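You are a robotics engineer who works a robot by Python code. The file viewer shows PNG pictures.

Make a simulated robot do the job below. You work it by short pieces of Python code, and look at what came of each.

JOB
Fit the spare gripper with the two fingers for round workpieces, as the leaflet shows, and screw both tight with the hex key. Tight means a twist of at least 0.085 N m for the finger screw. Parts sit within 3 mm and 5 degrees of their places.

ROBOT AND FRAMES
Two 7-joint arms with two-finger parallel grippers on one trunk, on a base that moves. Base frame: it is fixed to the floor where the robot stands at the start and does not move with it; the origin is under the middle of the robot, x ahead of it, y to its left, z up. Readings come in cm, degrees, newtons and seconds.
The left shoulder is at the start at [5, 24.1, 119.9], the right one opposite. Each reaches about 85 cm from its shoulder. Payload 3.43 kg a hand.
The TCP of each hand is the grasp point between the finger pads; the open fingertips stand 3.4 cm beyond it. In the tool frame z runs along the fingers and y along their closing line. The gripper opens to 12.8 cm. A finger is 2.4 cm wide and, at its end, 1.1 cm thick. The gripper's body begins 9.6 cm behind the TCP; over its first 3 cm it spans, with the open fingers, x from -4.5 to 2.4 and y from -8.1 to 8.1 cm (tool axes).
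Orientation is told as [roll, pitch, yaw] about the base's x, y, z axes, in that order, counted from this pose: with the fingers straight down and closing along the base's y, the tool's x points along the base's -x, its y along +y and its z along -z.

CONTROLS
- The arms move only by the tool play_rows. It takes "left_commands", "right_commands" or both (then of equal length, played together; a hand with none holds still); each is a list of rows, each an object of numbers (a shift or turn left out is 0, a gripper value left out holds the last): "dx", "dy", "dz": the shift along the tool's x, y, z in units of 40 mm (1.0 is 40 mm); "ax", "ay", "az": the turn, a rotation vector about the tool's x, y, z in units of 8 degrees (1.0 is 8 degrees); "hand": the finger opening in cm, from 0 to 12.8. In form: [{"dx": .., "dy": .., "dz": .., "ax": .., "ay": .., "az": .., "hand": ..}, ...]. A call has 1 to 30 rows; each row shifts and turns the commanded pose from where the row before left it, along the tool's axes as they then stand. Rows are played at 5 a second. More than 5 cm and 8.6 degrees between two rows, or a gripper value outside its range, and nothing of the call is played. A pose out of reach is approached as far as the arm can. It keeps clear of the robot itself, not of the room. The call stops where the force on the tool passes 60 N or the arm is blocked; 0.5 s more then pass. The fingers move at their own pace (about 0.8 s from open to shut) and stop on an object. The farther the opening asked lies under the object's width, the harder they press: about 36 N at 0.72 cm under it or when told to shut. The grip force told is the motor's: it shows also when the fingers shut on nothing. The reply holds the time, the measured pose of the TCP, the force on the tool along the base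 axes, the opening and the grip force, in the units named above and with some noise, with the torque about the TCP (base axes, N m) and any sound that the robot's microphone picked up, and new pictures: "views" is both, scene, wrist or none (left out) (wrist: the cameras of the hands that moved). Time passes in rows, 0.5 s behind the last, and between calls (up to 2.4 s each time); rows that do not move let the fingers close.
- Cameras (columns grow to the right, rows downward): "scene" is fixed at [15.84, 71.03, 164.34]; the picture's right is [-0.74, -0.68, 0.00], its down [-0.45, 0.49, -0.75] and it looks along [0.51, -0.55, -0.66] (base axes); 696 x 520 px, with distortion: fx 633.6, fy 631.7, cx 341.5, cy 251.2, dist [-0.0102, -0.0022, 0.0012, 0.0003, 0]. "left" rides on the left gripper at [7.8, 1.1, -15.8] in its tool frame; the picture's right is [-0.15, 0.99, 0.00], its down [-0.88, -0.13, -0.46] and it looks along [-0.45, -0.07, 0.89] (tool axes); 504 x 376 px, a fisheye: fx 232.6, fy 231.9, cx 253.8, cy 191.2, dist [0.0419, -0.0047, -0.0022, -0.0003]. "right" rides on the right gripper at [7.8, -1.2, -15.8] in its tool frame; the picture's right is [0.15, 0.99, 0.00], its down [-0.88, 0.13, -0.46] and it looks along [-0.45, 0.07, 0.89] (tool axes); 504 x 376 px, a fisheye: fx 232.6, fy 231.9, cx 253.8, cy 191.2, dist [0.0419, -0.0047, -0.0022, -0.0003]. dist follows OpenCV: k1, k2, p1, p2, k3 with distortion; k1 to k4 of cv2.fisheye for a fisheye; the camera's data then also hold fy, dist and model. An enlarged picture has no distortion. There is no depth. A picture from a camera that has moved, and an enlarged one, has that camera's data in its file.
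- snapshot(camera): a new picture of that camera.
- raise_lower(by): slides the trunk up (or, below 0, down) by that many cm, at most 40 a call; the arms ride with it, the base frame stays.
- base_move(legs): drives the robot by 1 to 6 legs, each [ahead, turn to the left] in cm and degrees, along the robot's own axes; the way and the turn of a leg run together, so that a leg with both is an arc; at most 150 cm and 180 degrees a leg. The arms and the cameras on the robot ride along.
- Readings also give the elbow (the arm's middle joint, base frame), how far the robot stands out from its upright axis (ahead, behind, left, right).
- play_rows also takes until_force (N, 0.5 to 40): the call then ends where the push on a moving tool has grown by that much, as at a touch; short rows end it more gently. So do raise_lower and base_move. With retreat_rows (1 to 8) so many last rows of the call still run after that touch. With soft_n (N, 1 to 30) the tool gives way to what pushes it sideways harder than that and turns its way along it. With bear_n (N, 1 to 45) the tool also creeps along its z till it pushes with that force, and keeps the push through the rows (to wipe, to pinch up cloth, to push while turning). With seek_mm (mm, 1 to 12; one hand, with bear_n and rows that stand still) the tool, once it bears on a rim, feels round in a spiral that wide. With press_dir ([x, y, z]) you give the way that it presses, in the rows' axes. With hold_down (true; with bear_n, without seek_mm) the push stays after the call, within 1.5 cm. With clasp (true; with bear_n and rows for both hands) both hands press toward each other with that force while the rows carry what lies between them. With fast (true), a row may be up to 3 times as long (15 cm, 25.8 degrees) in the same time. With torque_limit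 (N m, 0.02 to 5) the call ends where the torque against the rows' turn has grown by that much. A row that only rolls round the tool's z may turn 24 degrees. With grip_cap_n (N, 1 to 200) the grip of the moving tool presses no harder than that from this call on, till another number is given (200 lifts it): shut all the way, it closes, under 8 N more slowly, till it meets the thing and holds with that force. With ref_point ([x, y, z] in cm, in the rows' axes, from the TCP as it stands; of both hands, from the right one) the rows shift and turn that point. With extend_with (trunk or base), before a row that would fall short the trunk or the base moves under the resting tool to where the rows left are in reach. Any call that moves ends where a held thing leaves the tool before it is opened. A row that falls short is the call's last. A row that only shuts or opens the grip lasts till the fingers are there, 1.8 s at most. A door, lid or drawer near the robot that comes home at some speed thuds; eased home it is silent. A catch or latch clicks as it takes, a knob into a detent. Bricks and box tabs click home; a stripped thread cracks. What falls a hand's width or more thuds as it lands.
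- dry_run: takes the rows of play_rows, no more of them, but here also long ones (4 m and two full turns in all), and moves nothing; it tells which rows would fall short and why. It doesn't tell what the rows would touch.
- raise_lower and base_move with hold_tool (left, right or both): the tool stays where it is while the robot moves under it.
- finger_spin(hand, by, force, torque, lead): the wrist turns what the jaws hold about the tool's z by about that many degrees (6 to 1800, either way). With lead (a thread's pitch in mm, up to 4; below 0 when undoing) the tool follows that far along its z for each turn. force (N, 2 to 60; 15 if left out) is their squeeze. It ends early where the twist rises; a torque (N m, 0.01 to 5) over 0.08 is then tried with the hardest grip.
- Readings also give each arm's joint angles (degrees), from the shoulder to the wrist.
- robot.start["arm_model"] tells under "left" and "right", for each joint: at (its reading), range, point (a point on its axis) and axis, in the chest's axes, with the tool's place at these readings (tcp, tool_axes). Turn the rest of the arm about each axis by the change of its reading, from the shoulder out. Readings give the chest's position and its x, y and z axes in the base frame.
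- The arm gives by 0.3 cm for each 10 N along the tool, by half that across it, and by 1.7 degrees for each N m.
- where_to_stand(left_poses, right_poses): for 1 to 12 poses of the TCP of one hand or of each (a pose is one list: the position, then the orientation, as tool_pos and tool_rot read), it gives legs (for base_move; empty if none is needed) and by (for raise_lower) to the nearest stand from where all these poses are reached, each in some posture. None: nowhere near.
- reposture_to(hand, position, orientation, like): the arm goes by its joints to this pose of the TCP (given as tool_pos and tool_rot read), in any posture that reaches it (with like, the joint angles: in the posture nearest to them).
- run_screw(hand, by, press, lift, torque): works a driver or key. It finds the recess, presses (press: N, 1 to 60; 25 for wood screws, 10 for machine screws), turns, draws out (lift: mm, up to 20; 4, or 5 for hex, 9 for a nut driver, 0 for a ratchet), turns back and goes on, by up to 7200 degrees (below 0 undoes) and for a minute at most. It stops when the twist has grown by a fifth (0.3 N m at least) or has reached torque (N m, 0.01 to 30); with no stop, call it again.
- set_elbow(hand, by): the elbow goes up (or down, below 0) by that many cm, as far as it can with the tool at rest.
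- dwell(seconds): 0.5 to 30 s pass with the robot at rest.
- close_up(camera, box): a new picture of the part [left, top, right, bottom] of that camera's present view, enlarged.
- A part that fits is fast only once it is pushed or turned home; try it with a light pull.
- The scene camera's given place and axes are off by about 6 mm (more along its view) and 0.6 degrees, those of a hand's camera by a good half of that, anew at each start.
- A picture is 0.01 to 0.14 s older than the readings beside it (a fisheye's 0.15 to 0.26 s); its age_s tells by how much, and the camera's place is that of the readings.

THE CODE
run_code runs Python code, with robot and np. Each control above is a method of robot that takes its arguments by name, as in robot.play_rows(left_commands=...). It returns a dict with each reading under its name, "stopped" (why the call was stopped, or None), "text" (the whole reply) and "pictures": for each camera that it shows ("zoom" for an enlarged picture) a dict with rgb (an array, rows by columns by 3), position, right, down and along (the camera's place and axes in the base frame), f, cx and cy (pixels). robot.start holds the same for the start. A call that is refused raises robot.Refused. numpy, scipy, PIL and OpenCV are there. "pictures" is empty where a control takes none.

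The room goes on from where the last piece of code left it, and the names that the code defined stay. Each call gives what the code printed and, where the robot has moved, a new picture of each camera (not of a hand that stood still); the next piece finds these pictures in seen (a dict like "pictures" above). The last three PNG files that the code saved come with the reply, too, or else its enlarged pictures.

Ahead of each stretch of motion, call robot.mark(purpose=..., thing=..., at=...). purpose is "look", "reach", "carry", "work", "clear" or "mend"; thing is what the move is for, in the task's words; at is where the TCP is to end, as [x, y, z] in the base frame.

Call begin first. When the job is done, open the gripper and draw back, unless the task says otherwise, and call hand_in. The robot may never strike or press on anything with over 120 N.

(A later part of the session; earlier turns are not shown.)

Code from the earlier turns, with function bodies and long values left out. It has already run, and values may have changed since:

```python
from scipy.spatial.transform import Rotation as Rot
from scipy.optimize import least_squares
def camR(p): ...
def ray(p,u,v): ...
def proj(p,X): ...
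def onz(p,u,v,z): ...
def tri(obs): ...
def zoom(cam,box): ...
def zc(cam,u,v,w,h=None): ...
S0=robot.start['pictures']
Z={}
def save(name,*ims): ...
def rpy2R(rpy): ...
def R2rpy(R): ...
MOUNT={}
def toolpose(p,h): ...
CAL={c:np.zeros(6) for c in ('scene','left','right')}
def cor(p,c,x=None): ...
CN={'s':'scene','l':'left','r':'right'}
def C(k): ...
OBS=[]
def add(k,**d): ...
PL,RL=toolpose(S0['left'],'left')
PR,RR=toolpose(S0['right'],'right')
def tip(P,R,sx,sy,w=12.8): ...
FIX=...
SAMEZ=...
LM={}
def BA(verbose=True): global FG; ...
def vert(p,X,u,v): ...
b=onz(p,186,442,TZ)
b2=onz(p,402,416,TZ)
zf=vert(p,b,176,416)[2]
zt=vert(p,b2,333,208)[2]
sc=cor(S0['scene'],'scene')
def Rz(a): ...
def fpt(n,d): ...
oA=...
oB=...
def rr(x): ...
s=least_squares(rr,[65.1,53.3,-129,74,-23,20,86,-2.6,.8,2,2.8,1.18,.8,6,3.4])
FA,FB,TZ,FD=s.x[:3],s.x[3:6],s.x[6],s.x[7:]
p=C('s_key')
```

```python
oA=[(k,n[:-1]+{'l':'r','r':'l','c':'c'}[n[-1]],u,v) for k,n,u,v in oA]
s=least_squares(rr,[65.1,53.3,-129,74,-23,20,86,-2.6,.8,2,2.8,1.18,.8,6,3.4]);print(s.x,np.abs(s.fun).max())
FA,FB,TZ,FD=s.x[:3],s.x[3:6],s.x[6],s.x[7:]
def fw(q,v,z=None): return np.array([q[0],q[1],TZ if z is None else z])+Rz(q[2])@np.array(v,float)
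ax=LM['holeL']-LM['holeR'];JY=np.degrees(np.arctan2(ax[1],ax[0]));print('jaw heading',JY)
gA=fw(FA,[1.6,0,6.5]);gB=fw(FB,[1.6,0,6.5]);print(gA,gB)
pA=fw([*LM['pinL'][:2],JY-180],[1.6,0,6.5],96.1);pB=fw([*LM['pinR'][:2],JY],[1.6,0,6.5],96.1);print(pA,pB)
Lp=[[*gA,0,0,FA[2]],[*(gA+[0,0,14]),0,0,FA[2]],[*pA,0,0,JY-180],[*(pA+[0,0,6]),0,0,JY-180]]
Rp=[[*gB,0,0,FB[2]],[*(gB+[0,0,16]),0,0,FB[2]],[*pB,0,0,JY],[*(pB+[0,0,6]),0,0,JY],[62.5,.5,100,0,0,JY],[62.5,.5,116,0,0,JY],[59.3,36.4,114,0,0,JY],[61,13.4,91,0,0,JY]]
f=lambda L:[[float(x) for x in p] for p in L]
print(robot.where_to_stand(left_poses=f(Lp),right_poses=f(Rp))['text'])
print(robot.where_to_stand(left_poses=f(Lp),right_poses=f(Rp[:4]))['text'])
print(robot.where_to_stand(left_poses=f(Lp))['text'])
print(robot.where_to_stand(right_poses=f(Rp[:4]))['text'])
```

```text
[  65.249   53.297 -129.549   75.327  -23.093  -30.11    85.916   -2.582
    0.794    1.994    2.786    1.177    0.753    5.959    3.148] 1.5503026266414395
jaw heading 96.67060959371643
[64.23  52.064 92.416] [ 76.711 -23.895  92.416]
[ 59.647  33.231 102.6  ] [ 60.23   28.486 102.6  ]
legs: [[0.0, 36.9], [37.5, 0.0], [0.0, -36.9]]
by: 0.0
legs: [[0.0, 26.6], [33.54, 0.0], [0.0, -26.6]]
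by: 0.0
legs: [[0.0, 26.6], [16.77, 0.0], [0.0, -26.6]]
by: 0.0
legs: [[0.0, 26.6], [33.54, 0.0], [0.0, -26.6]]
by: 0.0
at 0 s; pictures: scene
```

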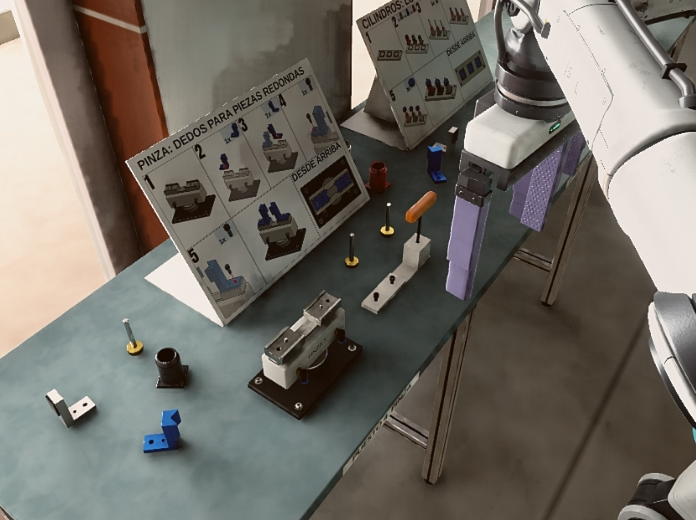

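```python
sc=cor(S0['scene'],'scene');rc=cor(S0['right'],'right');lc=cor(S0['left'],'left')
print('leg1',onz(sc,430,482,0),'leg2',onz(sc,547,305,0),'wheel',onz(sc,650,505,8))
print('wheels r',onz(rc,238,18,5),onz(rc,315,32,5),'l',onz(lc,155,65,5),onz(lc,215,50,5))
print('legs r',onz(rc,236,112,0),onz(rc,105,120,0),onz(rc,368,124,0))
print('edge',[onz(rc,u,v,TZ) for u,v in ((100,150),(250,150),(400,161),(490,171))])
AM=robot.start['arm_model']
def FK(h,q,full=False):
    m=AM[h];R=np.eye(3);t=np.zeros(3);pts=[]
    for i in range(7):
        p=np.array(m['point'][i]);a=np.array(m['axis'][i]);a=a/np.linalg.norm(a)
        pts.append(R@p+t)
        Ri=Rot.from_rotvec(a*np.radians(q[i]-m['at'][i])).as_matrix()
        t=t+R@(p-Ri@p);R=R@Ri
    P=R@np.array(m['tcp'])+t;Rt=R@np.array(m['tool_axes']).T
    return (P,Rt,pts) if full else (P,Rt)
def IK(h,P,R,base,q0):
    Rb=Rz(base[2]);Pc=Rb.T@(np.array(P)-[base[0],base[1],base[3]]);Rc=Rb.T@R
    lo,hi=np.array(AM[h]['range']).T;q0=np.clip(q0,lo+1,hi-1)
    def r(q):
        p,Rt=FK(h,q);return np.r_[p-Pc,30*Rot.from_matrix(Rt@Rc.T).as_rotvec(),0.002*(q-q0)]
    s=least_squares(r,q0,bounds=(lo,hi));return s.x,np.linalg.norm(s.fun[:6]),Rb@FK(h,s.x,True)[2][3]+[base[0],base[1],base[3]]
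def Y(y): return rpy2R([0,0,y])
def chain(h,base,way,q0=None):
    q=np.array(AM[h]['at'] if q0 is None else q0,float)
    P,R=FK(h,q);P=Rz(base[2])@P+[base[0],base[1],base[3]];y=R2rpy(Rz(base[2])@R)[2]
    for n,Pn,yn in way:
        em=0
        for t in np.linspace(0,1,9)[1:]:
            q,e,el=IK(h,P+(np.array(Pn)-P)*t,Y(y+(yn-y)*t),base,q);em=max(em,e)
        P,y=np.array(Pn),yn;print(h,n,q.round(0),round(em,2),el.round(0))
base=[22,3.9,20,120]
chain('left',base,[('aA',gA+[0,0,10],FA[2]),('gA',gA,FA[2]),('pA',pA,JY-180),('scrA',[61,13.4,91],JY-180),('hL',[59.3,36.4,101],JY-180),('key',[62.5,.5,100],JY-180),('kL',[59.3,36.4,113],JY-180),('kR',[60.6,25.3,113],JY-180)])
chain('right',base,[('aB',gB+[0,0,10],FB[2]),('gB',gB,FB[2]),('uB',gB+[0,0,17],FB[2]),('pB',pB,JY),('scrB',[61.5,8.5,91],JY)])
chain('right',base,[('aB',gB+[0,0,10],FB[2]-180),('gB',gB,FB[2]-180),('uB',gB+[0,0,17],FB[2]-180),('pB',pB,JY-180)])
a=zoom('right',[180,0,380,80]);b=zoom('left',[20,0,280,100]);c=zoom('scene',[350,280,696,520])
```

```text
leg1 [55.762 -8.736  0.   ] leg2 [ 65.309 -90.119   0.   ] wheel [  8.733 -37.869   8.   ]
wheels r [  5.347 -15.548   5.   ] [ 5.685 23.392  5.   ] l [  8.625 -27.205   5.   ] [8.584 8.425 5.   ]
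legs r [ 54.993 -10.266   0.   ] [ 65.85 -91.37   0.  ] [47.854 66.722  0.   ]
edge [array([ 52.929, -34.622,  85.916]), array([49.511, -2.358, 85.916]), array([46.256, 30.172, 85.916]), array([42.05 , 65.88 , 85.916])]
left aA [ -66.  141.   59.   71.  113.  -82. -124.] 0.0 [ 34.  53. 129.]
left gA [ -66.  147.   38.   74.  124.  -61. -127.] 0.57 [ 37.  52. 129.]
left pA [-62. 147.  66. 101. 111. -78. -43.] 0.0 [ 36.  51. 132.]
left scrA [-66. 147.  61. 122.  99. -52. -21.] 14.45 [ 37.  51. 130.]
left hL [-64. 143.  64. 101. 109. -77. -46.] 12.1 [ 35.  53. 131.]
left key [-66. 147.  76. 124. 105. -55. -16.] 21.97 [ 37.  51. 131.]
left kL [-65. 143.  85.  93. 111. -99. -47.] 18.35 [ 35.  52. 131.]
left kR [-66. 147.  90. 102. 112. -93. -33.] 4.43 [ 37.  51. 131.]
right aB [ 126.   76. -122.   99.  -81.   92. -109.] 0.0 [ 53. -42. 125.]
right gB [ 116.   75. -128.   99.  -86.   76. -108.] 0.0 [ 54. -42. 123.]
right uB [ 132.   73. -118.   95.  -77.  101. -110.] 0.0 [ 53. -41. 127.]
right pB [  94.   -5.  -83.   77.  -90.   96. -172.] 2.55 [ 62.  -2. 122.]
right scrB [  99.   28. -110.  114.  -90.   73. -172.] 1.87 [ 66. -20. 124.]
right aB [ 145.   70. -147.   99.  -74.   84.   69.] 0.0 [ 52. -41. 129.]
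right gB [ 130.   71. -147.   99.  -80.   70.   71.] 0.0 [ 54. -41. 126.]
right uB [ 148.   69. -139.   95.  -71.   95.   69.] 0.0 [ 52. -41. 130.]
right pB [ 111.   -8. -107.   69.  -63.   80.   -4.] 0.0 [ 60.  -1. 130.]
at 0 s; pictures: 038_zoom.png, 039_zoom.png, 040_zoom.png
```

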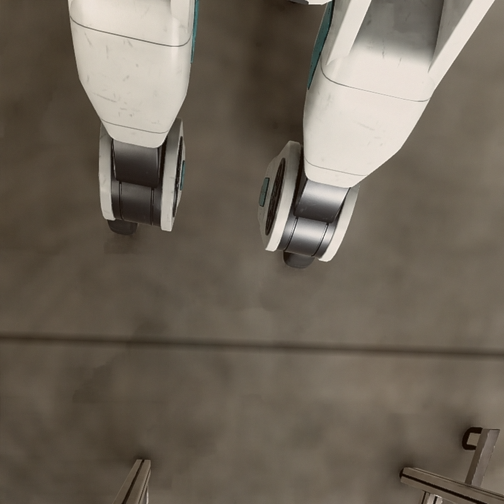

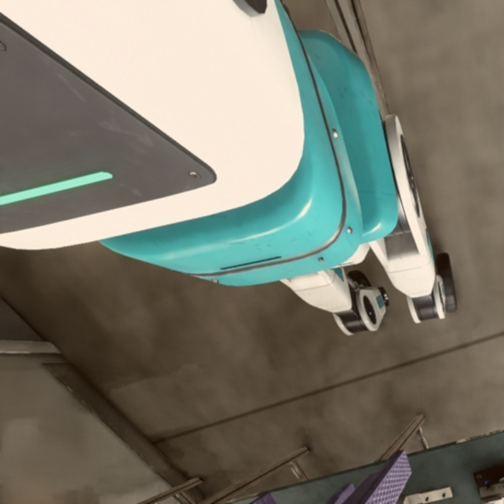

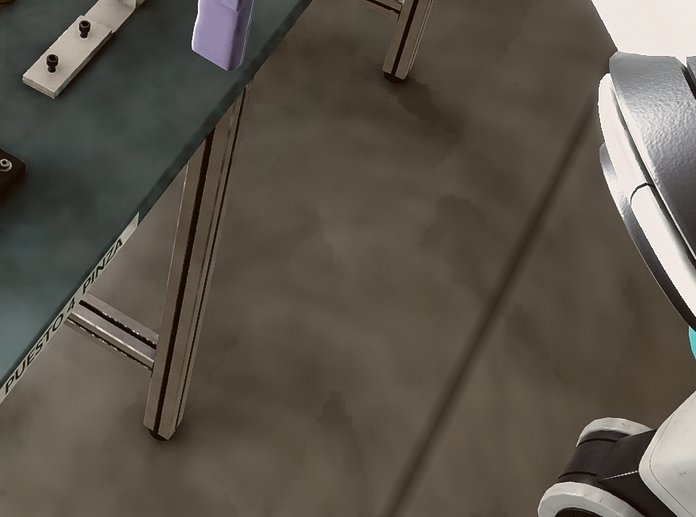

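```python
print('knees',tri([(cor(a,'right'),140,222),(cor(b,'left'),355,333)]),tri([(cor(a,'right'),303,254),(cor(b,'left'),428,321)]))
from scipy.optimize import minimize
def best(h,P,R,base,q0):
    Rb=Rz(base[2]);Pc=Rb.T@(np.array(P)-[base[0],base[1],base[3]]);Rc=Rb.T@R
    lo,hi=np.array(AM[h]['range']).T
    def eq(x):
        p,Rt=FK(h,x[:7]*57.3);return np.r_[(p-Pc)/30,Rot.from_matrix(Rt@Rc.T).as_rotvec()]
    s=minimize(lambda x:-x[7],np.r_[np.array(q0)/57.3,0],constraints=[{'type':'eq','fun':eq},{'type':'ineq','fun':lambda x:np.r_[x[:7]-lo/57.3-x[7],hi/57.3-x[:7]-x[7],0.6-x[7]]}],method='SLSQP',options={'maxiter':60})
    return (s.x[:7]*57.3).round(0),round(s.x[7]*57.3),round(float(np.linalg.norm(eq(s.x))*30),2)
for base in ([22,9,20,120],[22,9,20,115],[23,12,15,120],[22,8,28,120],[21,14,10,120]):
    print(base)
    for n,P,y in [('gA',gA,FA[2]),('pA',pA,JY-180)]:
        print(' L',n,best('left',P,Y(y),base,[-50,135,50,95,115,-75,-80]))
    for n,P,y,q7 in [('gB',gB,FB[2]-180,70),('pB',pB,JY-180,0),('sB',[61.5,8.5,91],JY-180,0),('ku',[62.5,.5,113],JY-180,0),('hL',[59.3,36.4,101],JY-180,0),('kL',[59.3,36.4,113],JY-180,0)]:
        print(' R',n,best('right',P,Y(y),base,[110,20,-107,80,-63,80,q7]))
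```

```text
knees (array([ 15.643, -11.529,  51.061]), [0.444, 0.444]) (array([15.064, 13.015, 47.128]), [0.082, 0.082])
[22, 9, 20, 120]
 L gA (array([ -68.,  149.,   44.,   79.,  118.,  -62., -117.]), -2, 0.0)
 L pA (array([-70., 151.,  77., 102., 106., -83., -33.]), -4, 0.0)
 R gB (array([ 104.,   83., -113.,   96.,  -89.,   81.,   64.]), 34, 0.0)
 R pB (array([102.,   3., -94.,  84., -77.,  89.,   3.]), 26, 0.0)
 R sB (array([ 107.,   36., -120.,  120.,  -88.,   66.,    4.]), 24, 0.0)
 R ku (array([ 141.,   51., -116.,  119.,  -56.,   90.,  -16.]), 25, 0.0)
 R hL (array([ 97., -13., -90.,  62., -84.,  92.,  -2.]), 10, 0.0)
 R kL (array([113., -15., -90.,  52., -69.,  99.,  -8.]), 8, 0.0)
[22, 9, 20, 115]
 L gA (array([ -65.,  146.,   50.,   80.,  116.,  -71., -116.]), 1, 0.0)
 L pA (array([-70., 151.,  85.,  99., 108., -92., -34.]), -4, 0.0)
 R gB (array([ 119.,   83., -120.,   97.,  -87.,   88.,   63.]), 27, 0.0)
 R pB (array([111.,   3., -95.,  81., -69.,  89.,   0.]), 26, 0.0)
 R sB (array([ 112.,   37., -116.,  121.,  -80.,   71.,    1.]), 23, 0.0)
 R ku (array([ 149.,   48., -118.,  113.,  -49.,   94.,  -20.]), 21, 0.0)
 R hL (array([104., -13., -90.,  59., -77.,  94.,  -4.]), 10, 0.0)
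 R kL (array([119., -19., -90.,  43., -64., 103., -12.]), 4, 0.0)
[23, 12, 15, 120]
 L gA (array([ -61.,  142.,   38.,   91.,  115.,  -59., -108.]), 5, 0.0)
 L pA (array([-67., 148.,  74., 109., 108., -81., -25.]), -1, 0.0)
 R gB (array([ 103.,   78., -113.,   93.,  -88.,   80.,   59.]), 34, 0.0)
 R pB (array([101.,   2., -91.,  87., -79.,  90.,   3.]), 25, 0.0)
 R sB (array([ 107.,   35., -119.,  121.,  -88.,   66.,    1.]), 23, 0.0)
 R ku (array([ 140.,   50., -115.,  119.,  -56.,   90.,  -20.]), 25, 0.0)
 R hL (array([ 97., -13., -90.,  67., -83.,  91.,  -1.]), 10, 0.0)
 R kL (array([115., -15., -90.,  58., -66.,  97.,  -7.]), 8, 0.0)
[22, 8, 28, 120]
 L gA (array([ -77.,  158.,   56.,   66.,  114.,  -70., -122.]), -11, 0.0)
 L pA (array([-79., 160.,  88.,  93., 100., -91., -38.]), -13, 0.0)
 R gB (array([ 70.,  96., -79., 103., -90.,  81.,  64.]), 34, 0.0)
 R pB (array([ 110.,   11., -104.,   90.,  -70.,   81.,    7.]), 34, 0.0)
 R sB (array([ 109.,   44., -123.,  126.,  -90.,   67.,    9.]), 18, 0.0)
 R ku (array([ 143.,   61., -115.,  125.,  -58.,   96.,   -9.]), 19, 0.0)
 R hL (array([ 96.,  -3., -90.,  70., -84.,  92.,   4.]), 20, 0.0)
 R kL (array([113.,  -6., -92.,  61., -68.,  98.,  -1.]), 17, 0.0)
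[21, 14, 10, 120]
 L gA (array([ -59.,  140.,   35.,   93.,  115.,  -58., -105.]), 7, 0.0)
 L pA (array([-66., 147.,  72., 109., 108., -80., -23.]), 0, 0.0)
 R gB (array([ 100.,   66., -112.,   81.,  -84.,   78.,   53.]), 34, 0.0)
 R pB (array([100.,  -0., -90.,  83., -80.,  91.,  -4.]), 23, 0.0)
 R sB (array([ 105.,   32., -118.,  115.,  -86.,   67.,   -8.]), 29, 0.0)
 R ku (array([ 140.,   45., -119.,  112.,  -56.,   87.,  -30.]), 28, 0.0)
 R hL (array([ 97., -16., -90.,  63., -83.,  91.,  -7.]), 7, 0.0)
 R kL (array([114., -18., -90.,  53., -67.,  98., -14.]), 5, 0.0)
at 0 s; pictures: none, as the robot has not moved
```

```python
for base in ([22,11,22,120],):
    for n,P,y in [('aA',gA+[0,0,10],FA[2]),('gA',gA,FA[2]),('pA',pA,JY-180)]:
        print(' L',n,best('left',P,Y(y),base,[110,45,-110,85,100,-85,-80]))
    for n,P,y,q7 in [('aB',gB+[0,0,10],FB[2]-180,70),('gB',gB,FB[2]-180,70),('uB',gB+[0,0,17],FB[2]-180,70),('pB',pB,JY-180,0),('sB',[61.5,8.5,91],JY-180,0),('ku',[62.5,.5,113],JY-180,0),('hL',[59.3,36.4,101],JY-180,0),('kL',[59.3,36.4,113],JY-180,0)]:
        print(' R',n,best('right',P,Y(y),base,[110,20,-107,80,-63,80,q7]))
a=zoom('left',[330,0,504,200])
```

```text
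L aA (array([ 112.,   33., -115.,   78.,  110.,  -83., -112.]), 32, 0.0)
 L gA (array([  98.,   35., -110.,   79.,   99.,  -76., -110.]), 34, 0.0)
 L pA (array([ 112.,   23., -105.,   99.,  109.,  -81.,  -33.]), 34, 0.0)
 R aB (array([ 139.,   87., -130.,   96.,  -87.,   98.,   60.]), 17, 0.0)
 R gB (array([ 107.,   88., -114.,   96.,  -90.,   82.,   60.]), 33, 0.0)
 R uB (array([ 154.,   82., -138.,   92.,  -82.,  106.,   60.]), 9, 0.0)
 R pB (array([ 108.,    9., -100.,   91.,  -72.,   83.,    4.]), 32, 0.0)
 R sB (array([ 108.,   42., -122.,  125.,  -90.,   67.,    4.]), 19, 0.0)
 R ku (array([ 144.,   58., -118.,  122.,  -57.,   93.,  -17.]), 22, 0.0)
 R hL (array([ 97.,  -5., -90.,  72., -83.,  91.,   2.]), 18, 0.0)
 R kL (array([113.,  -8., -90.,  63., -68.,  98.,  -3.]), 15, 0.0)
at 0 s; pictures: 041_zoom.png
```

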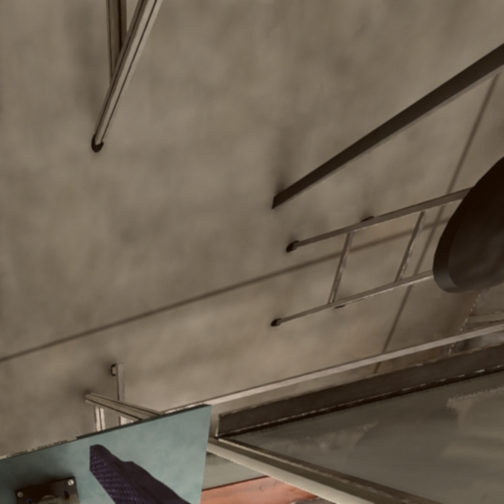

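```python
robot.mark(purpose='reach',thing='fingers for round workpieces',at=[63.8,25.0,112.4])
r=robot.base_move(legs=[[10,40],[14.5,-19]])
print(r['text']);LAST=r
```

```text
time: 3.6
left_tool_pos: [46.51, 47.07, 123.65]
left_tool_rot: [0.0, 0.1, 20.7]
left_contact_force: [-0.2, 0.3, 0.7]
left_wrist_torque: [0.0, 0.01, 0.04]
left_width: 12.76
left_grasp_force: 0.0
left_joint angles: [-18.3, 136.3, 48.6, 102.3, 137.5, -97.6, 43.1]
left_elbow: [18.45, 57.18, 141.7]
right_tool_pos: [63.7, 23.55, 112.36]
right_tool_rot: [0.0, 0.0, 20.7]
right_contact_force: [0.5, -0.1, -0.2]
right_wrist_torque: [0.01, 0.01, 0.0]
right_width: 12.8
right_grasp_force: 0.0
right_joint angles: [121.7, 14.6, -102.3, 86.5, -59.3, 88.8, -111.8]
right_elbow: [61.29, -6.53, 135.51]
trunk travel left (down, up): [-37.1, 3.0]
robot x, y, heading: [21.7, 10.75, 20.4]
stands out: [48.5, 28.0, 51.9, 36.4]
chest position: [21.68, 10.61, 119.9]
chest axes: [[0.9352, 0.354, -0.0003], [-0.354, 0.9352, 0.0002], [0.0003, 0.0, 1.0]]
at 4 s; pictures: scene, right, left
```

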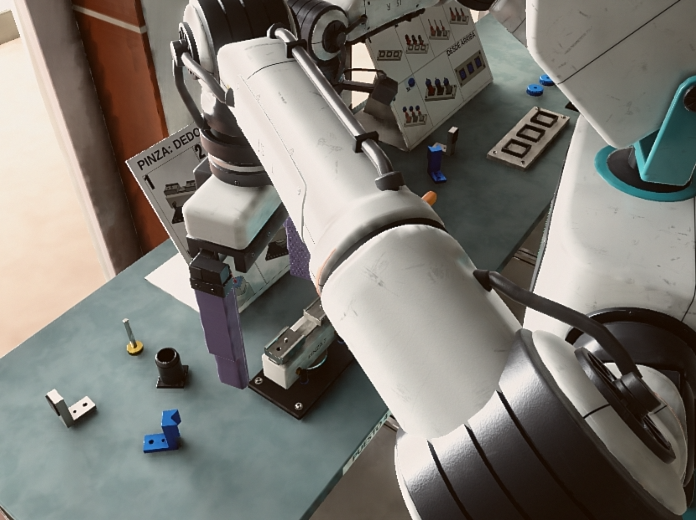

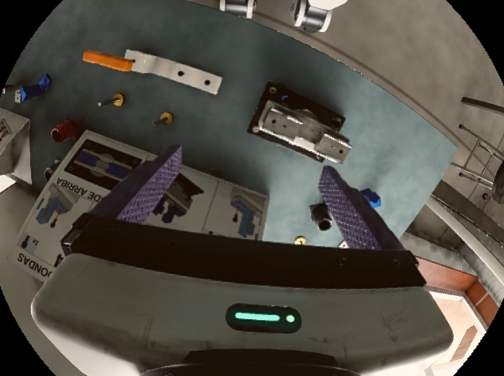

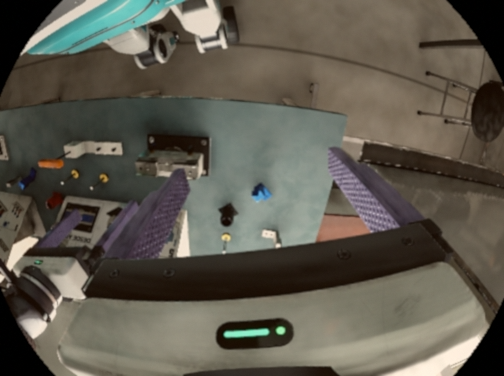

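```python
def look(key,X,w,pic=None):
    cam=CN[key[0]]
    p=pic or robot.snapshot(camera=cam)['pictures'][cam]
    u,v=proj(cor(p,cam),X)[0];H,W=p['rgb'].shape[:2]
    u=np.clip(u,w/2,W-w/2);v=np.clip(v,w/2,H-w/2)
    Z[key]=zc(cam,u,v,w,w);return Z[key]['rgb']
def show(key,names):
    print(key,{n:proj(C(key),LM[n])[0].round(1).tolist() for n in names})
for h in ('left','right'):
    P,R=toolpose(seen[h],h);print(h,P,R2rpy(R))
look('r1_grip',(LM['holeL']+LM['holeR'])/2,104);show('r1_grip',['holeL','holeR','pinL','pinR','boltNL','boltNR'])
look('r1_scr',LM['scrB']+[0,-1,0],104);show('r1_scr',['scrA','scrB','pFL','pNL','pFR','pNR','kh','bFL','bNL','bNR','bFR'])
look('r1_b2',fw(FB,[0,0,3]),50)
```

```text
left [ 46.424  47.106 123.72 ] [ 0.011 -0.004 20.732]
right [ 63.729  23.651 112.421] [ 0.049 -0.003 20.689]
r1_grip {'holeL': [371.8, 338.9], 'holeR': [73.0, 210.5], 'pinL': [336.6, 324.5], 'pinR': [120.1, 232.5], 'boltNL': [367.9, 198.3], 'boltNR': [72.1, 62.3]}
r1_scr {'scrA': [411.0, 358.8], 'scrB': [314.2, 315.4], 'pFL': [444.6, 404.8], 'pNL': [462.3, 343.2], 'pFR': [277.8, 331.9], 'pNR': [291.8, 266.1], 'kh': [120.9, 234.9], 'bFL': [163.1, 293.3], 'bNL': [171.5, 217.0], 'bNR': [77.1, 173.2], 'bFR': [71.7, 253.1]}
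at 4 s; pictures: 045_zoom.png, 047_zoom.png, 049_zoom.png
```

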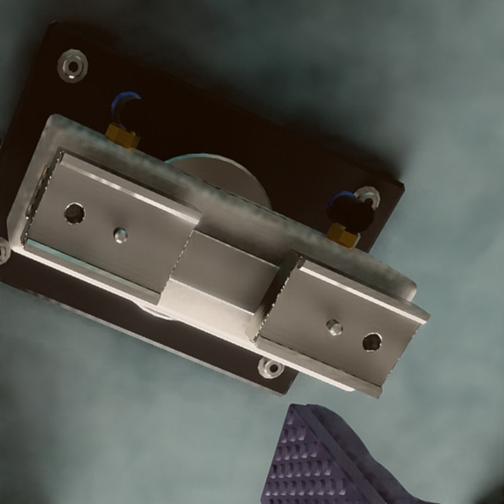

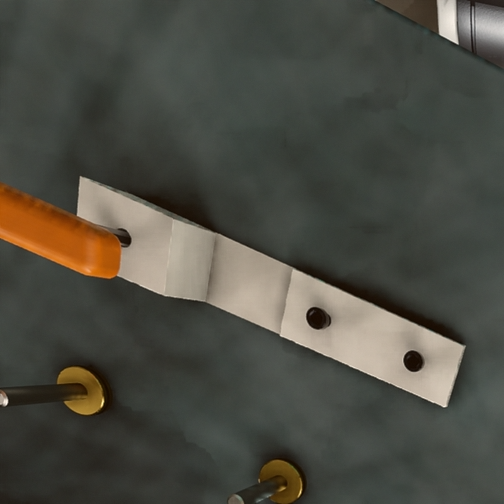

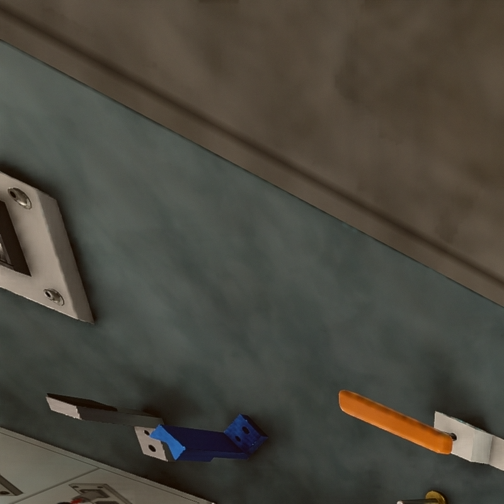

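```python
look('l1_grip',(LM['holeL']+LM['holeR'])/2+[-2,0,0],84);show('l1_grip',['holeL','holeR','pinL','pinR','boltNL','boltNR'])
look('l1_scr',LM['kh'],84);show('l1_scr',['scrA','scrB','pFL','pNL','pFR','pNR','kh','bFL','bNL','bNR','bFR'])
look('l1_b1',fw(FA,[0,0,3]),44);show('l1_b1',['A_t1','A_t2','A_t3','A_t4','A_h1','A_fb'])
```

```text
l1_grip {'holeL': [415.3, 324.5], 'holeR': [132.6, 299.9], 'pinL': [371.6, 324.8], 'pinR': [167.8, 307.8], 'boltNL': [481.1, 174.3], 'boltNR': [187.0, 146.7]}
l1_scr {'scrA': [502.2, 287.6], 'scrB': [437.8, 281.4], 'pFL': [542.4, 303.2], 'pNL': [534.4, 265.5], 'pFR': [429.9, 292.8], 'pNR': [420.0, 254.9], 'kh': [308.0, 280.0], 'bFL': [343.0, 302.5], 'bNL': [328.5, 262.4], 'bNR': [272.6, 256.7], 'bFR': [288.4, 297.3]}
l1_b1 {'A_t1': [207.0, 302.6], 'A_t2': [270.8, 258.6], 'A_t3': [229.2, 209.8], 'A_t4': [164.1, 255.6], 'A_h1': [268.6, 292.5], 'A_fb': [239.3, 140.7]}
at 4 s; pictures: 051_zoom.png, 053_zoom.png, 055_zoom.png
```

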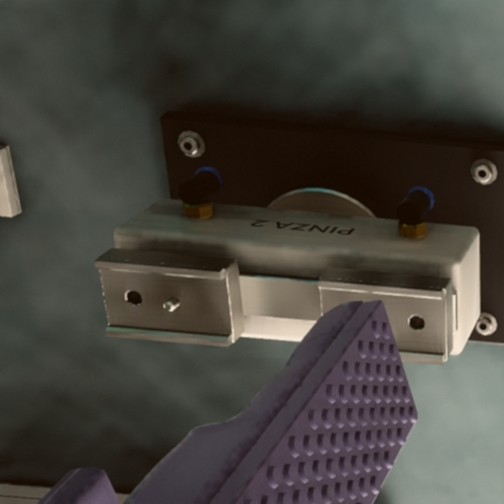

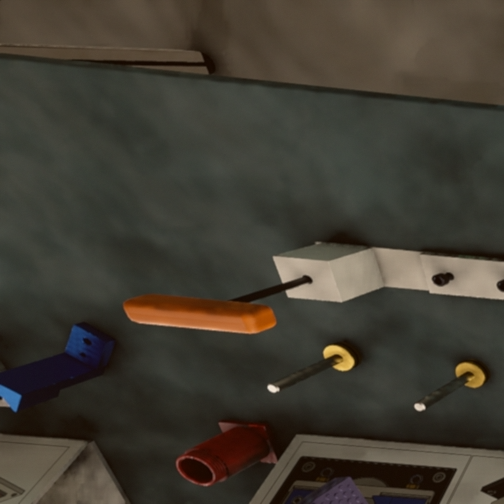

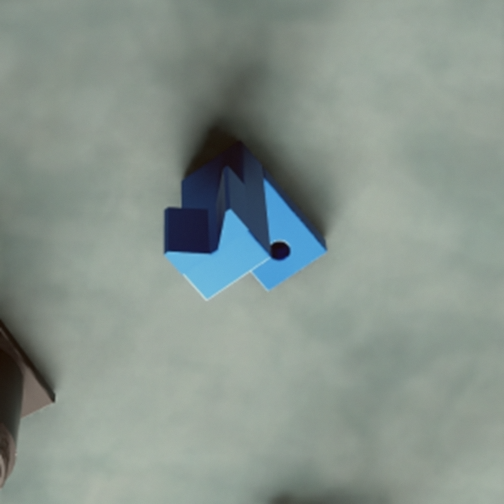

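```python
add('r1_grip',holeL=(372.5,342),holeR=(74.5,213.5),pinL=(336.5,328),pinR=(121,236),boltNR=(73,66))
add('r1_scr',scrA=(413,361.5),scrB=(316,318),pFL=(447,407.5),pNL=(464.5,346),pFR=(280,334),pNR=(293,269),bFL=(165,295),bNL=(173,220),bNR=(80,176))
add('l1_grip',holeL=(417,322.5),holeR=(134,297.5),pinR=(168,306),boltNL=(483,173),boltNR=(189,145))
add('l1_scr',scrB=(439,280),kh=(308,279),bFL=(342,302),bNL=(328,262),bNR=(273,256),bFR=(288,296),pFR=(430,292),pNR=(420,254))
add('l1_b1',A_t1=(207,301),A_t2=(271,257),A_t3=(229,208),A_t4=(164,253),A_h1=(269,291),A_fb=(240,141),A_h2=(327,250),A_big=(279.5,250))
add('s_b1',A_h2=(176,416),A_big=(246,343));SAMEZ.append(['A_h1','A_h2','A_big'])
add('s_b2',B_big=(342,403),B_tl=(287,210),B_tr=(364,196),B_pl=(260,172),B_hr=(394,416))
add('r1_b2',B_big=(244,426),B_tl=(185,447),B_tr=(162,425),B_pl=(174,460),B_hr=(239,415))
BA()
oA+=[('l1_b1','backt_l',207,301),('l1_b1','backt_r',271,257),('l1_b1','tipt_r',229,208),('l1_b1','tipt_l',164,253),('l1_b1','heelt_l',269,291),('l1_b1','heelt_r',327,250),('l1_b1','big_c',279.5,250)]
oB+=[('r1_b2','big_c',244,426),('r1_b2','backt_l',185,447),('r1_b2','backt_r',162,425),('r1_b2','tipt_l',174,460)]
s=least_squares(rr,[65.1,53.3,-129,75,-23,-30,86,-2.6,.8,2,2.8,1.18,.8,6,3.4]);print(s.x,np.abs(s.fun).max())
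FA,FB,TZ,FD=s.x[:3],s.x[3:6],s.x[6],s.x[7:]
```

```text
cal {'scene': array([-0.126,  0.2  , -0.007, -0.835,  0.007, -0.21 ]), 'left': array([-0.303,  0.089,  0.152, -0.256,  0.139,  0.107]), 'right': array([ 0.125,  0.401, -0.223, -0.192,  0.145,  0.227])} finger [-0.029  0.098  0.016] cost 31.443733502546426
sd [0.144 0.152 0.11  0.105 0.1   0.056 0.039 0.06  0.127 0.081 0.064 0.056
 0.043 0.069 0.137 0.136 0.092 0.06  0.017 0.038 0.094]
A_big [66.178 54.549 86.864] [0.09  0.054 0.185]
A_fb [63.011 52.529 86.092] [0.084 0.05  0.18 ]
A_h1 [67.704 54.562 86.864] [0.092 0.056 0.184]
A_h2 [65.899 56.041 86.864] [0.089 0.056 0.185]
A_t1 [65.568 51.966 92.049] [0.08  0.048 0.165]
A_t2 [63.756 53.44  92.049] [0.076 0.048 0.165]
A_t3 [62.469 51.917 92.05 ] [0.074 0.045 0.165]
A_t4 [64.301 50.421 92.049] [0.078 0.046 0.165]
B_big [ 73.238 -21.188  87.851] [0.561 0.913 0.775]
B_hr [ 72.753 -23.202  86.559] [0.389 0.654 0.569]
B_pl [ 78.528 -23.767  91.904] [0.612 0.954 0.75 ]
B_tl [ 76.194 -21.783  92.627] [0.511 0.811 0.65 ]
B_tr [ 75.233 -24.067  92.382] [0.457 0.766 0.596]
bFL [63.808  2.737 90.528] [0.085 0.051 0.145]
bFR [64.253 -1.254 90.528] [0.093 0.057 0.145]
bNL [60.745  2.317 90.528] [0.081 0.05  0.145]
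bNR [61.145 -1.634 90.527] [0.085 0.055 0.145]
boltNL [55.326 36.994 87.51 ] [0.072 0.048 0.156]
boltNR [56.899 23.907 87.51 ] [0.077 0.048 0.156]
holeL [59.279 36.479 96.252] [0.06  0.04  0.144]
holeR [60.593 25.359 96.252] [0.065 0.041 0.144]
kh [62.488  0.523 90.527] [0.09  0.055 0.145]
pFL [62.27  15.661 86.829] [0.083 0.051 0.147]
pFR [63.302  6.68  86.829] [0.09  0.056 0.147]
pNL [59.146 15.245 86.828] [0.079 0.049 0.147]
pNR [60.2    6.353 86.827] [0.085 0.054 0.147]
pinL [59.449 34.877 96.754] [0.061 0.043 0.143]
pinR [60.406 26.93  96.754] [0.064 0.04  0.143]
scrA [60.975 13.433 88.274] [0.081 0.05  0.151]
scrB [61.528  8.492 88.273] [0.084 0.052 0.151]
[('r_grip', 'pinL', [-1.5, 2.6]), ('r1_b2', 'B_big', [2.9, 2.2]), ('r_fa', 'fix', [1.1, 2.6]), ('r_fa', 'fix', [1.1, -2.5]), ('s_f2', 'fix', [-0.9, 2.4])]
[  65.165   53.315 -129.572   75.374  -23.145  -30.161   86.107   -2.576
    0.789    1.991    2.782    1.173    0.752    5.942    3.139] 4.7176697501756735
at 4 s; pictures: none, as the robot has not moved
```

```python
GP=np.array([1.6,0,5.4])
BASE=[21.7,10.7,20.72,120]
def pose(h):
    p=robot.snapshot(camera=h)['pictures'][h];return toolpose(p,h)
def plan(P0,Rs,way,R1=None,width=None,step=3.6,rstep=7.8,n=None,rspan=(0,1),wspan=(0,0.01),w0=None,rad=4.):
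    pts=[np.array(P0,float)]+[np.array(w,float) for w in way];R1=Rs if R1 is None else R1
    dense=[pts[0]]
    for i in range(1,len(pts)-1):
        a,b,c=pts[i-1:i+2];la,lc=np.linalg.norm(b-a),np.linalg.norm(c-b)
        p=b+(a-b)/la*min(rad,la*.5);q=b+(c-b)/lc*min(rad,lc*.5)
        dense+=[(1-t)**2*p+2*t*(1-t)*b+t*t*q for t in np.linspace(0,1,12)]
    dense=np.array(dense+[pts[-1]]);sl=np.r_[0,np.cumsum(np.linalg.norm(np.diff(dense,axis=0),axis=1)+1e-9)]
    rv=R1 if np.ndim(R1)==1 else Rot.from_matrix(R1@Rs.T).as_rotvec()
    N=n or 1
    while True:
        w=np.minimum(1,np.minimum((np.arange(N)+1)/2.5,(N-np.arange(N))/3.));u=np.cumsum(w)/w.sum()
        rows=[];P,R=pts[0],Rs;ok=True
        for t in u:
            Pn=np.array([np.interp(t*sl[-1],sl,dense[:,k]) for k in range(3)])
            Rn=Rot.from_rotvec(rv*np.clip((t-rspan[0])/(rspan[1]-rspan[0]),0,1)).as_matrix()@Rs
            d=R.T@(Pn-P);a=np.degrees(Rot.from_matrix(R.T@Rn).as_rotvec())
            ok&=np.linalg.norm(d)<=step and np.linalg.norm(a)<=rstep
            row=dict(zip(('dx','dy','dz','ax','ay','az'),map(float,np.r_[d/4,a/8])))
            if width is not None and t>=wspan[0]: row['hand']=float(width)
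            rows.append(row);P,R=Pn,Rn
        if ok or n: return rows
        N+=1
def brief(r,hs):
    print('t',r['time'],'stopped',r['stopped'])
    for l in r['text'].split('\n'):
        if any(l.startswith(h) for h in hs) or not l.startswith(('left_','right_','time','trunk','robot x','stands','chest')): print('  ',l)
def play(h,rows,**kw):
    global LAST
    for i in range(0,len(rows),30):
        LAST=robot.play_rows(**{h+'_commands':rows[i:i+30]},**kw)
        if LAST['stopped']: break
    brief(LAST,[h]);P,R=pose(h);print('   pose',P,R2rpy(R));return LAST
def go(h,way,R1=None,kw={},**k):
    P,R=pose(h);return play(h,plan(P,R,way,R1,**k),**kw)
gA=fw(FA,GP);gB=fw(FB,GP);aA=gA+[0,0,10]
q1,m,e=best('left',aA,Y(FA[2]),BASE,[110,45,-110,85,100,-85,-110]);print(q1,m,e)
q0=np.array(LAST['left_joint angles'])
for t in np.linspace(0,1,11):
    P,R,pts=FK('left',q0+(q1-q0)*t,True);W=lambda p:Rz(BASE[2])@p+[BASE[0],BASE[1],120]
    print(W(P),R2rpy(Rz(BASE[2])@R).round(0),W(pts[3]).round(0))
P,R=pose('right');aB=gB+[0,0,9]
rowsR=plan(P,R,[gB+[-3,7,21],aB],np.radians([0,0,FB[2]-180-R2rpy(R)[2]]),width=5.5,rstep=8.58,rad=6)
print(len(rowsR));print(robot.dry_run(right_commands=rowsR[:30])['text'])
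P,R=pose('left');pA=fw([*LM['pinL'][:2],JY-180],GP,96.25)
rows=plan(P,R,[aA],Y(FA[2]),n=10)+plan(aA,Y(FA[2]),[gA],n=3)+plan(gA,Y(FA[2]),[gA+[0,0,14],pA+[0,0,4],pA],Y(JY-180),n=12)
print(robot.dry_run(left_commands=rows)['text'])
```

```text
[ 111.   36. -114.   79.  109.  -82. -112.] 33 0.0
[ 46.539  47.124 123.663] [ 0.  0. 21.] [ 19.  57. 142.]
[ 44.321  55.282 124.205] [-7. -6. 20.] [ 12.  59. 139.]
[ 41.858  61.54  122.125] [-14. -11.  17.] [  8.  61. 134.]
[ 40.882  65.235 117.801] [-20. -17.  11.] [  6.  62. 129.]
[ 42.312  66.088 112.463] [-23. -24.   1.] [  7.  64. 123.]
[ 45.93   64.262 107.494] [-23. -31. -14.] [ 10.  65. 119.]
[ 50.661  60.437 103.765] [-16. -37. -36.] [ 15.  66. 117.]
[ 55.266  55.82  101.408] [ -5. -37. -62.] [ 21.  66. 116.]
[ 59.01   51.975 100.158] [  5. -29. -89.] [ 27.  65. 119.]
[ 61.892  50.435 100.019] [   7.  -15. -111.] [ 32.  63. 123.]
[ 64.286  52.139 101.79 ] [   1.    0. -129.] [ 35.  59. 129.]
29
every row is in reach
left hand would fall short: row 12, 13, 14, 15, 21, 22, 23, 24, 25 (row 12: joint 1, 2 at its end (1 is at the shoulder); short by 4.3 cm and 0.0 degrees; the last pose is in reach with the trunk moved by -5.0 cm; with extend_with the robot looks for a place from which the rows are in reach)
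at 4 s; pictures: scene
```

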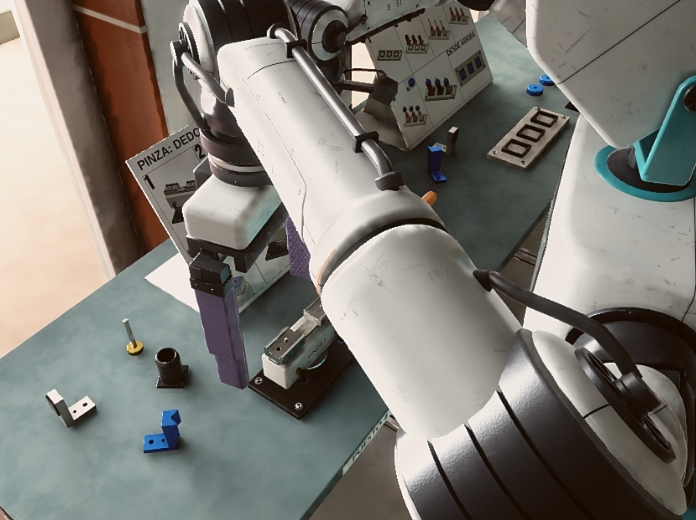

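```python
sc=cor(S0['scene'],'scene');nrm=np.array([-.115,.993,0])
tops=[]
for (b,t) in (((222,326),(126,162)),((410,150),(357,22))):
    B=onz(sc,*b,TZ);o,d=ray(sc,*t);T=o+d*np.dot(B-o,nrm)/np.dot(d,nrm);print(B,T);tops.append(T-B)
assert all(t[0]>8 for t in tops)
robot.mark(purpose='reach',thing='second finger for round workpieces',at=aB.tolist())
play('right',rowsR)
aA=gA+[0,0,11]
robot.mark(purpose='reach',thing='first finger for round workpieces',at=aA.tolist())
try:
    LAST=robot.reposture_to(hand='left',position=aA.tolist(),orientation=[0,0,float(FA[2])],like=q1.tolist());brief(LAST,['left'])
except robot.Refused as e: print('refused',e)
```

```text
[75.921 34.266 86.107] [ 90.558  35.961 112.15 ]
[ 85.585 -27.38   86.107] [100.511 -25.651 111.624]
t 9.8 stopped None
   right_tool_pos: [76.81, -24.11, 100.34]
   right_tool_rot: [0.3, 0.0, 149.7]
   right_contact_force: [0.1, 0.4, 0.6]
   right_wrist_torque: [0.0, 0.01, 0.0]
   right_width: 5.51
   right_grasp_force: 0.1
   right_joint angles: [127.3, 84.3, -123.2, 94.4, -86.4, 93.8, 60.1]
   right_elbow: [50.0, -37.62, 122.13]
   right joints allow a turn about the tool's z of: [110.0, -230.0]
   pose [ 76.657 -24.203 100.451] [  0.413  -0.016 149.746]
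t 15.1 stopped None
   left_tool_pos: [64.21, 52.14, 102.58]
   left_tool_rot: [0.2, 0.0, -129.5]
   left_contact_force: [0.2, 0.5, 1.3]
   left_wrist_torque: [0.0, 0.02, 0.02]
   left_width: 12.76
   left_grasp_force: 0.0
   left_joint angles: [108.5, 36.7, -108.7, 78.4, 106.0, -85.8, -111.4]
   left_elbow: [35.06, 59.71, 127.6]
at 15 s; pictures: scene, right, left
```

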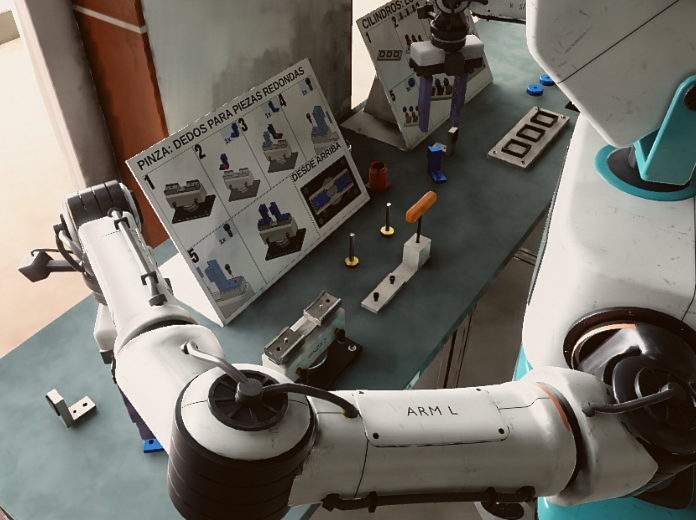

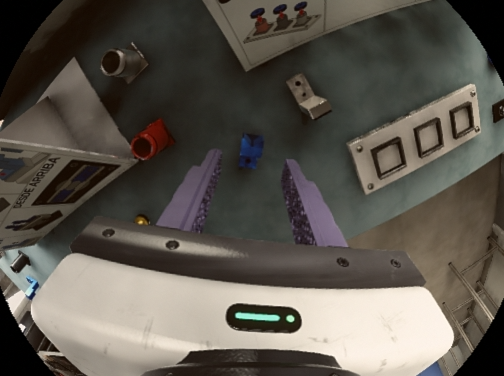

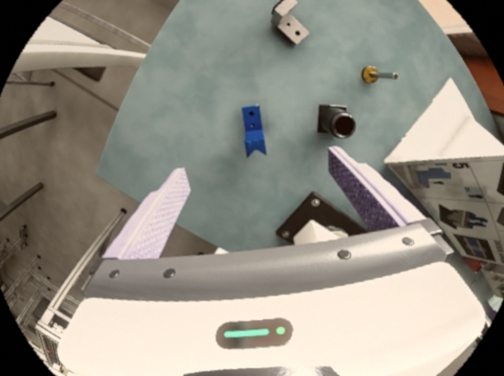

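```python
FN=['heelt_l','heelt_r','backt_l','backt_r','tipt_l','tipt_r','big_c','small_c','frontb_l','frontb_r','tipb_l','tipb_r']
def showf(key,q,z=None): print(key,{n:proj(C(key),fw(q,fpt(n,FD),z))[0].round(1).tolist() for n in FN})
def gam(im,g=.55): return (255*(np.asarray(im)/255.)**g).astype(np.uint8)
a=look('l2_b1',fw(FA,[0.3,0,3]),64);showf('l2_b1',FA)
b=look('r2_b2',fw(FB,[0.8,0,3]),56);showf('r2_b2',FB)
save('a.png',gam(a),gam(b))
Z['r2_f']=zc('right',253,165,100,100)
c=look('l2_g',LM['boltNL']+[5,0,0],100)
save('b.png',gam(Z['r2_f']['rgb']),c)
print(pose('left')[0],R2rpy(pose('left')[1]),aA,aB)
```

```text
l2_b1 {'heelt_l': [293.6, 57.4], 'heelt_r': [160.3, 78.2], 'backt_l': [331.8, 325.1], 'backt_r': [182.9, 346.8], 'tipt_l': [347.0, 446.7], 'tipt_r': [203.0, 467.1], 'big_c': [235.1, 125.9], 'small_c': [248.3, 217.5], 'frontb_l': [324.5, 306.4], 'frontb_r': [202.4, 324.3], 'tipb_l': [338.0, 395.3], 'tipb_r': [206.0, 414.3]}
r2_b2 {'heelt_l': [158.7, 401.0], 'heelt_r': [295.8, 419.2], 'backt_l': [166.4, 310.6], 'backt_r': [335.9, 333.8], 'tipt_l': [183.7, 167.1], 'tipt_r': [359.3, 192.1], 'big_c': [235.0, 356.2], 'small_c': [247.8, 264.3], 'frontb_l': [193.1, 122.2], 'frontb_r': [336.2, 142.9], 'tipb_l': [191.7, 118.1], 'tipb_r': [351.2, 141.2]}
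[ 64.186  52.098 102.525] [   0.113   -0.055 -129.483] [ 64.145  52.082 102.507] [ 76.758 -23.948 100.507]
at 15 s; pictures: a.png, b.png
```

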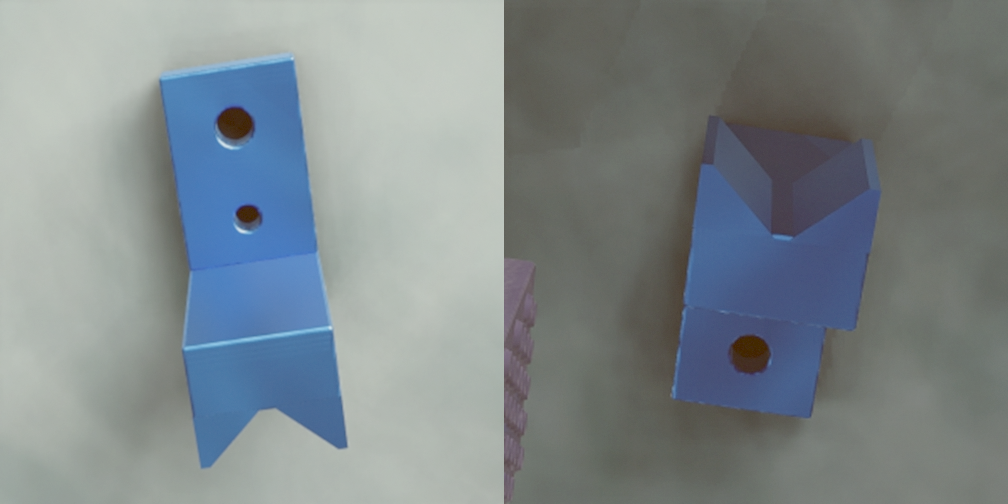

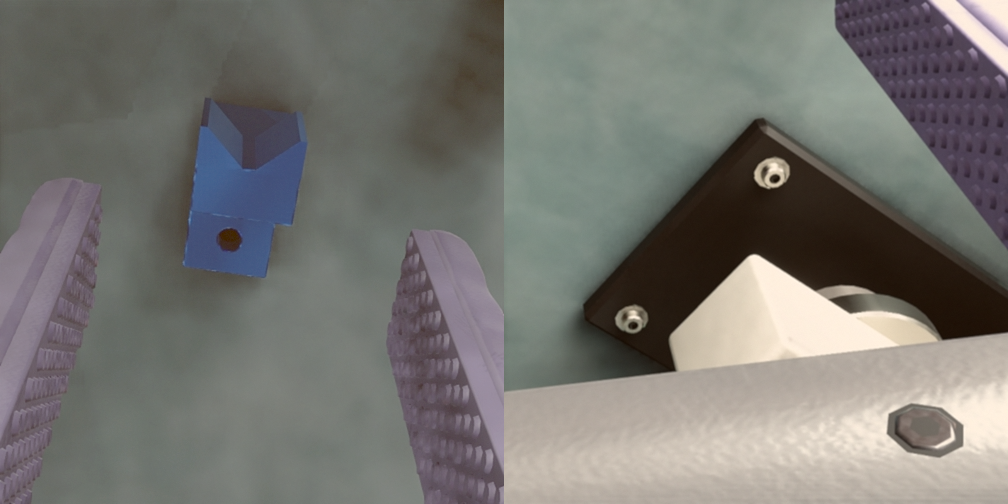

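```python
add('l2_b1',A_t1=(332,327),A_t2=(183,348),A_t3=(202,468),A_t4=(347,447),A_h1=(294,58),A_h2=(160,79),A_big=(235,128))
add('r2_b2',B_big=(246.5,355),B_tl=(180,306),B_tr=(351,330),B_pl=(198,164),B_hr=(307,417))
add('l2_g',boltNL=(130,324))
PR2,RR2=toolpose(Z['r2_f'],'right')
FIX+=[('r2_f',101,185,(PR2,RR2,1,-1,5.5)),('r2_f',411,231,(PR2,RR2,1,1,5.5)),('r2_f',387,335,(PR2,RR2,-1,1,5.5))]
SAMEZ[-1]+=['B_big','B_hr'];SAMEZ[-2]+=['B_tl','B_tr','B_pl']
BA()
oA+=[('l2_b1','backt_l',332,327),('l2_b1','backt_r',183,348),('l2_b1','tipt_r',202,468),('l2_b1','tipt_l',347,447),('l2_b1','heelt_l',294,58),('l2_b1','heelt_r',160,79),('l2_b1','big_c',235,128),('l2_b1','small_c',248,219)]
oB+=[('r2_b2','big_c',246.5,355),('r2_b2','backt_l',180,306),('r2_b2','backt_r',351,330),('r2_b2','tipt_l',198,164),('r2_b2','tipt_r',376,190),('r2_b2','heelt_r',307,417),('r2_b2','heelt_l',168,399)]
s=least_squares(rr,[65.1,53.3,-129,75,-23,-30,86,-2.6,.8,2,2.8,1.18,.8,6,3.4]);print(s.x,np.abs(s.fun).max())
FA,FB,TZ,FD=s.x[:3],s.x[3:6],s.x[6],s.x[7:]
g2=fw(FA,GP);assert np.linalg.norm(g2-gA)<.4;gA=g2
robot.mark(purpose='reach',thing='first finger for round workpieces',at=gA.tolist())
P,R=pose('left')
play('left',plan(P,R,[gA],Y(FA[2]),width=4.6,step=2.6)+[{'hand':0.0},{}])
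```

```text
cal {'scene': array([-0.308,  0.259, -0.077, -0.785,  0.134, -0.204]), 'left': array([-0.27 ,  0.095,  0.1  , -0.254,  0.085,  0.145]), 'right': array([ 0.142,  0.449, -0.303, -0.116,  0.097,  0.25 ])} finger [-0.032  0.12   0.024] cost 42.68195334625031
sd [0.09  0.113 0.085 0.061 0.049 0.045 0.034 0.055 0.103 0.059 0.044 0.042
 0.028 0.06  0.102 0.095 0.04  0.036 0.015 0.022 0.094]
A_big [66.182 54.527 86.865] [0.024 0.023 0.119]
A_fb [63.016 52.512 86.1  ] [0.042 0.026 0.124]
A_h1 [67.721 54.539 86.864] [0.024 0.023 0.119]
A_h2 [65.91  56.03  86.864] [0.024 0.023 0.119]
A_t1 [65.568 51.945 92.06 ] [0.023 0.022 0.112]
A_t2 [63.762 53.434 92.06 ] [0.023 0.021 0.112]
A_t3 [62.477 51.912 92.06 ] [0.023 0.021 0.112]
A_t4 [64.306 50.412 92.06 ] [0.023 0.021 0.112]
B_big [ 73.944 -22.526  86.865] [0.028 0.028 0.119]
B_hr [ 72.527 -23.048  86.863] [0.029 0.028 0.118]
B_pl [ 78.349 -23.72   92.062] [0.026 0.025 0.112]
B_tl [ 76.644 -22.718  92.059] [0.027 0.026 0.112]
B_tr [ 75.453 -24.756  92.059] [0.028 0.027 0.112]
bFL [63.754  2.703 90.598] [0.047 0.037 0.114]
bFR [64.192 -1.285 90.598] [0.054 0.042 0.114]
bNL [60.691  2.284 90.599] [0.044 0.037 0.114]
bNR [61.088 -1.673 90.598] [0.046 0.041 0.114]
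boltNL [55.335 36.989 87.509] [0.035 0.032 0.117]
boltNR [56.877 23.879 87.509] [0.042 0.036 0.117]
holeL [59.267 36.468 96.285] [0.035 0.031 0.115]
holeR [60.572 25.341 96.286] [0.038 0.031 0.116]
kh [62.429  0.495 90.598] [0.052 0.042 0.114]
pFL [62.23  15.629 86.882] [0.048 0.037 0.116]
pFR [63.255  6.642 86.883] [0.05  0.039 0.116]
pNL [59.106 15.217 86.882] [0.045 0.036 0.116]
pNR [60.152  6.317 86.881] [0.046 0.038 0.116]
pinL [59.438 34.868 96.787] [0.038 0.036 0.117]
pinR [60.386 26.913 96.787] [0.039 0.031 0.117]
scrA [60.934 13.402 88.327] [0.048 0.036 0.121]
scrB [61.483  8.457 88.326] [0.048 0.037 0.121]
[('r_grip', 'pinL', [-1.2, 2.5]), ('r1_b2', 'B_big', [1.3, 4.4]), ('r1_b2', 'B_tr', [-3.0, -0.4]), ('l_fa', 'fix', [-2.3, -1.8]), ('r_fa', 'fix', [1.5, 2.4]), ('r_fa', 'fix', [1.6, -3.5]), ('s_f2', 'fix', [-3.3, 3.3]), ('r2_f', 'fix', [0.3, 8.4])]
[  65.169   53.299 -129.648   75.349  -23.335  -30.411   86.122   -2.58
    0.794    1.995    2.778    1.18     0.745    5.935    3.146] 4.612892385743066
t 17.6 stopped None
   left_tool_pos: [64.17, 51.98, 91.41]
   left_tool_rot: [0.0, 0.0, -130.0]
   left_contact_force: [0.4, -0.2, -0.6]
   left_mean force: [0.0, -0.22, 0.37]
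   left_wrist_torque: [-0.06, -0.02, 0.0]
   left_width: 2.31
   left_grasp_force: 36.2
   left_joint angles: [98.0, 36.0, -112.1, 78.8, 100.0, -74.5, -110.4]
   left_elbow: [36.19, 59.81, 122.87]
   left joints allow a turn about the tool's z of: [60.0, -290.0]
   pose [64.276 52.13  91.447] [  -0.074    0.036 -129.978]
at 18 s; pictures: scene, left
```

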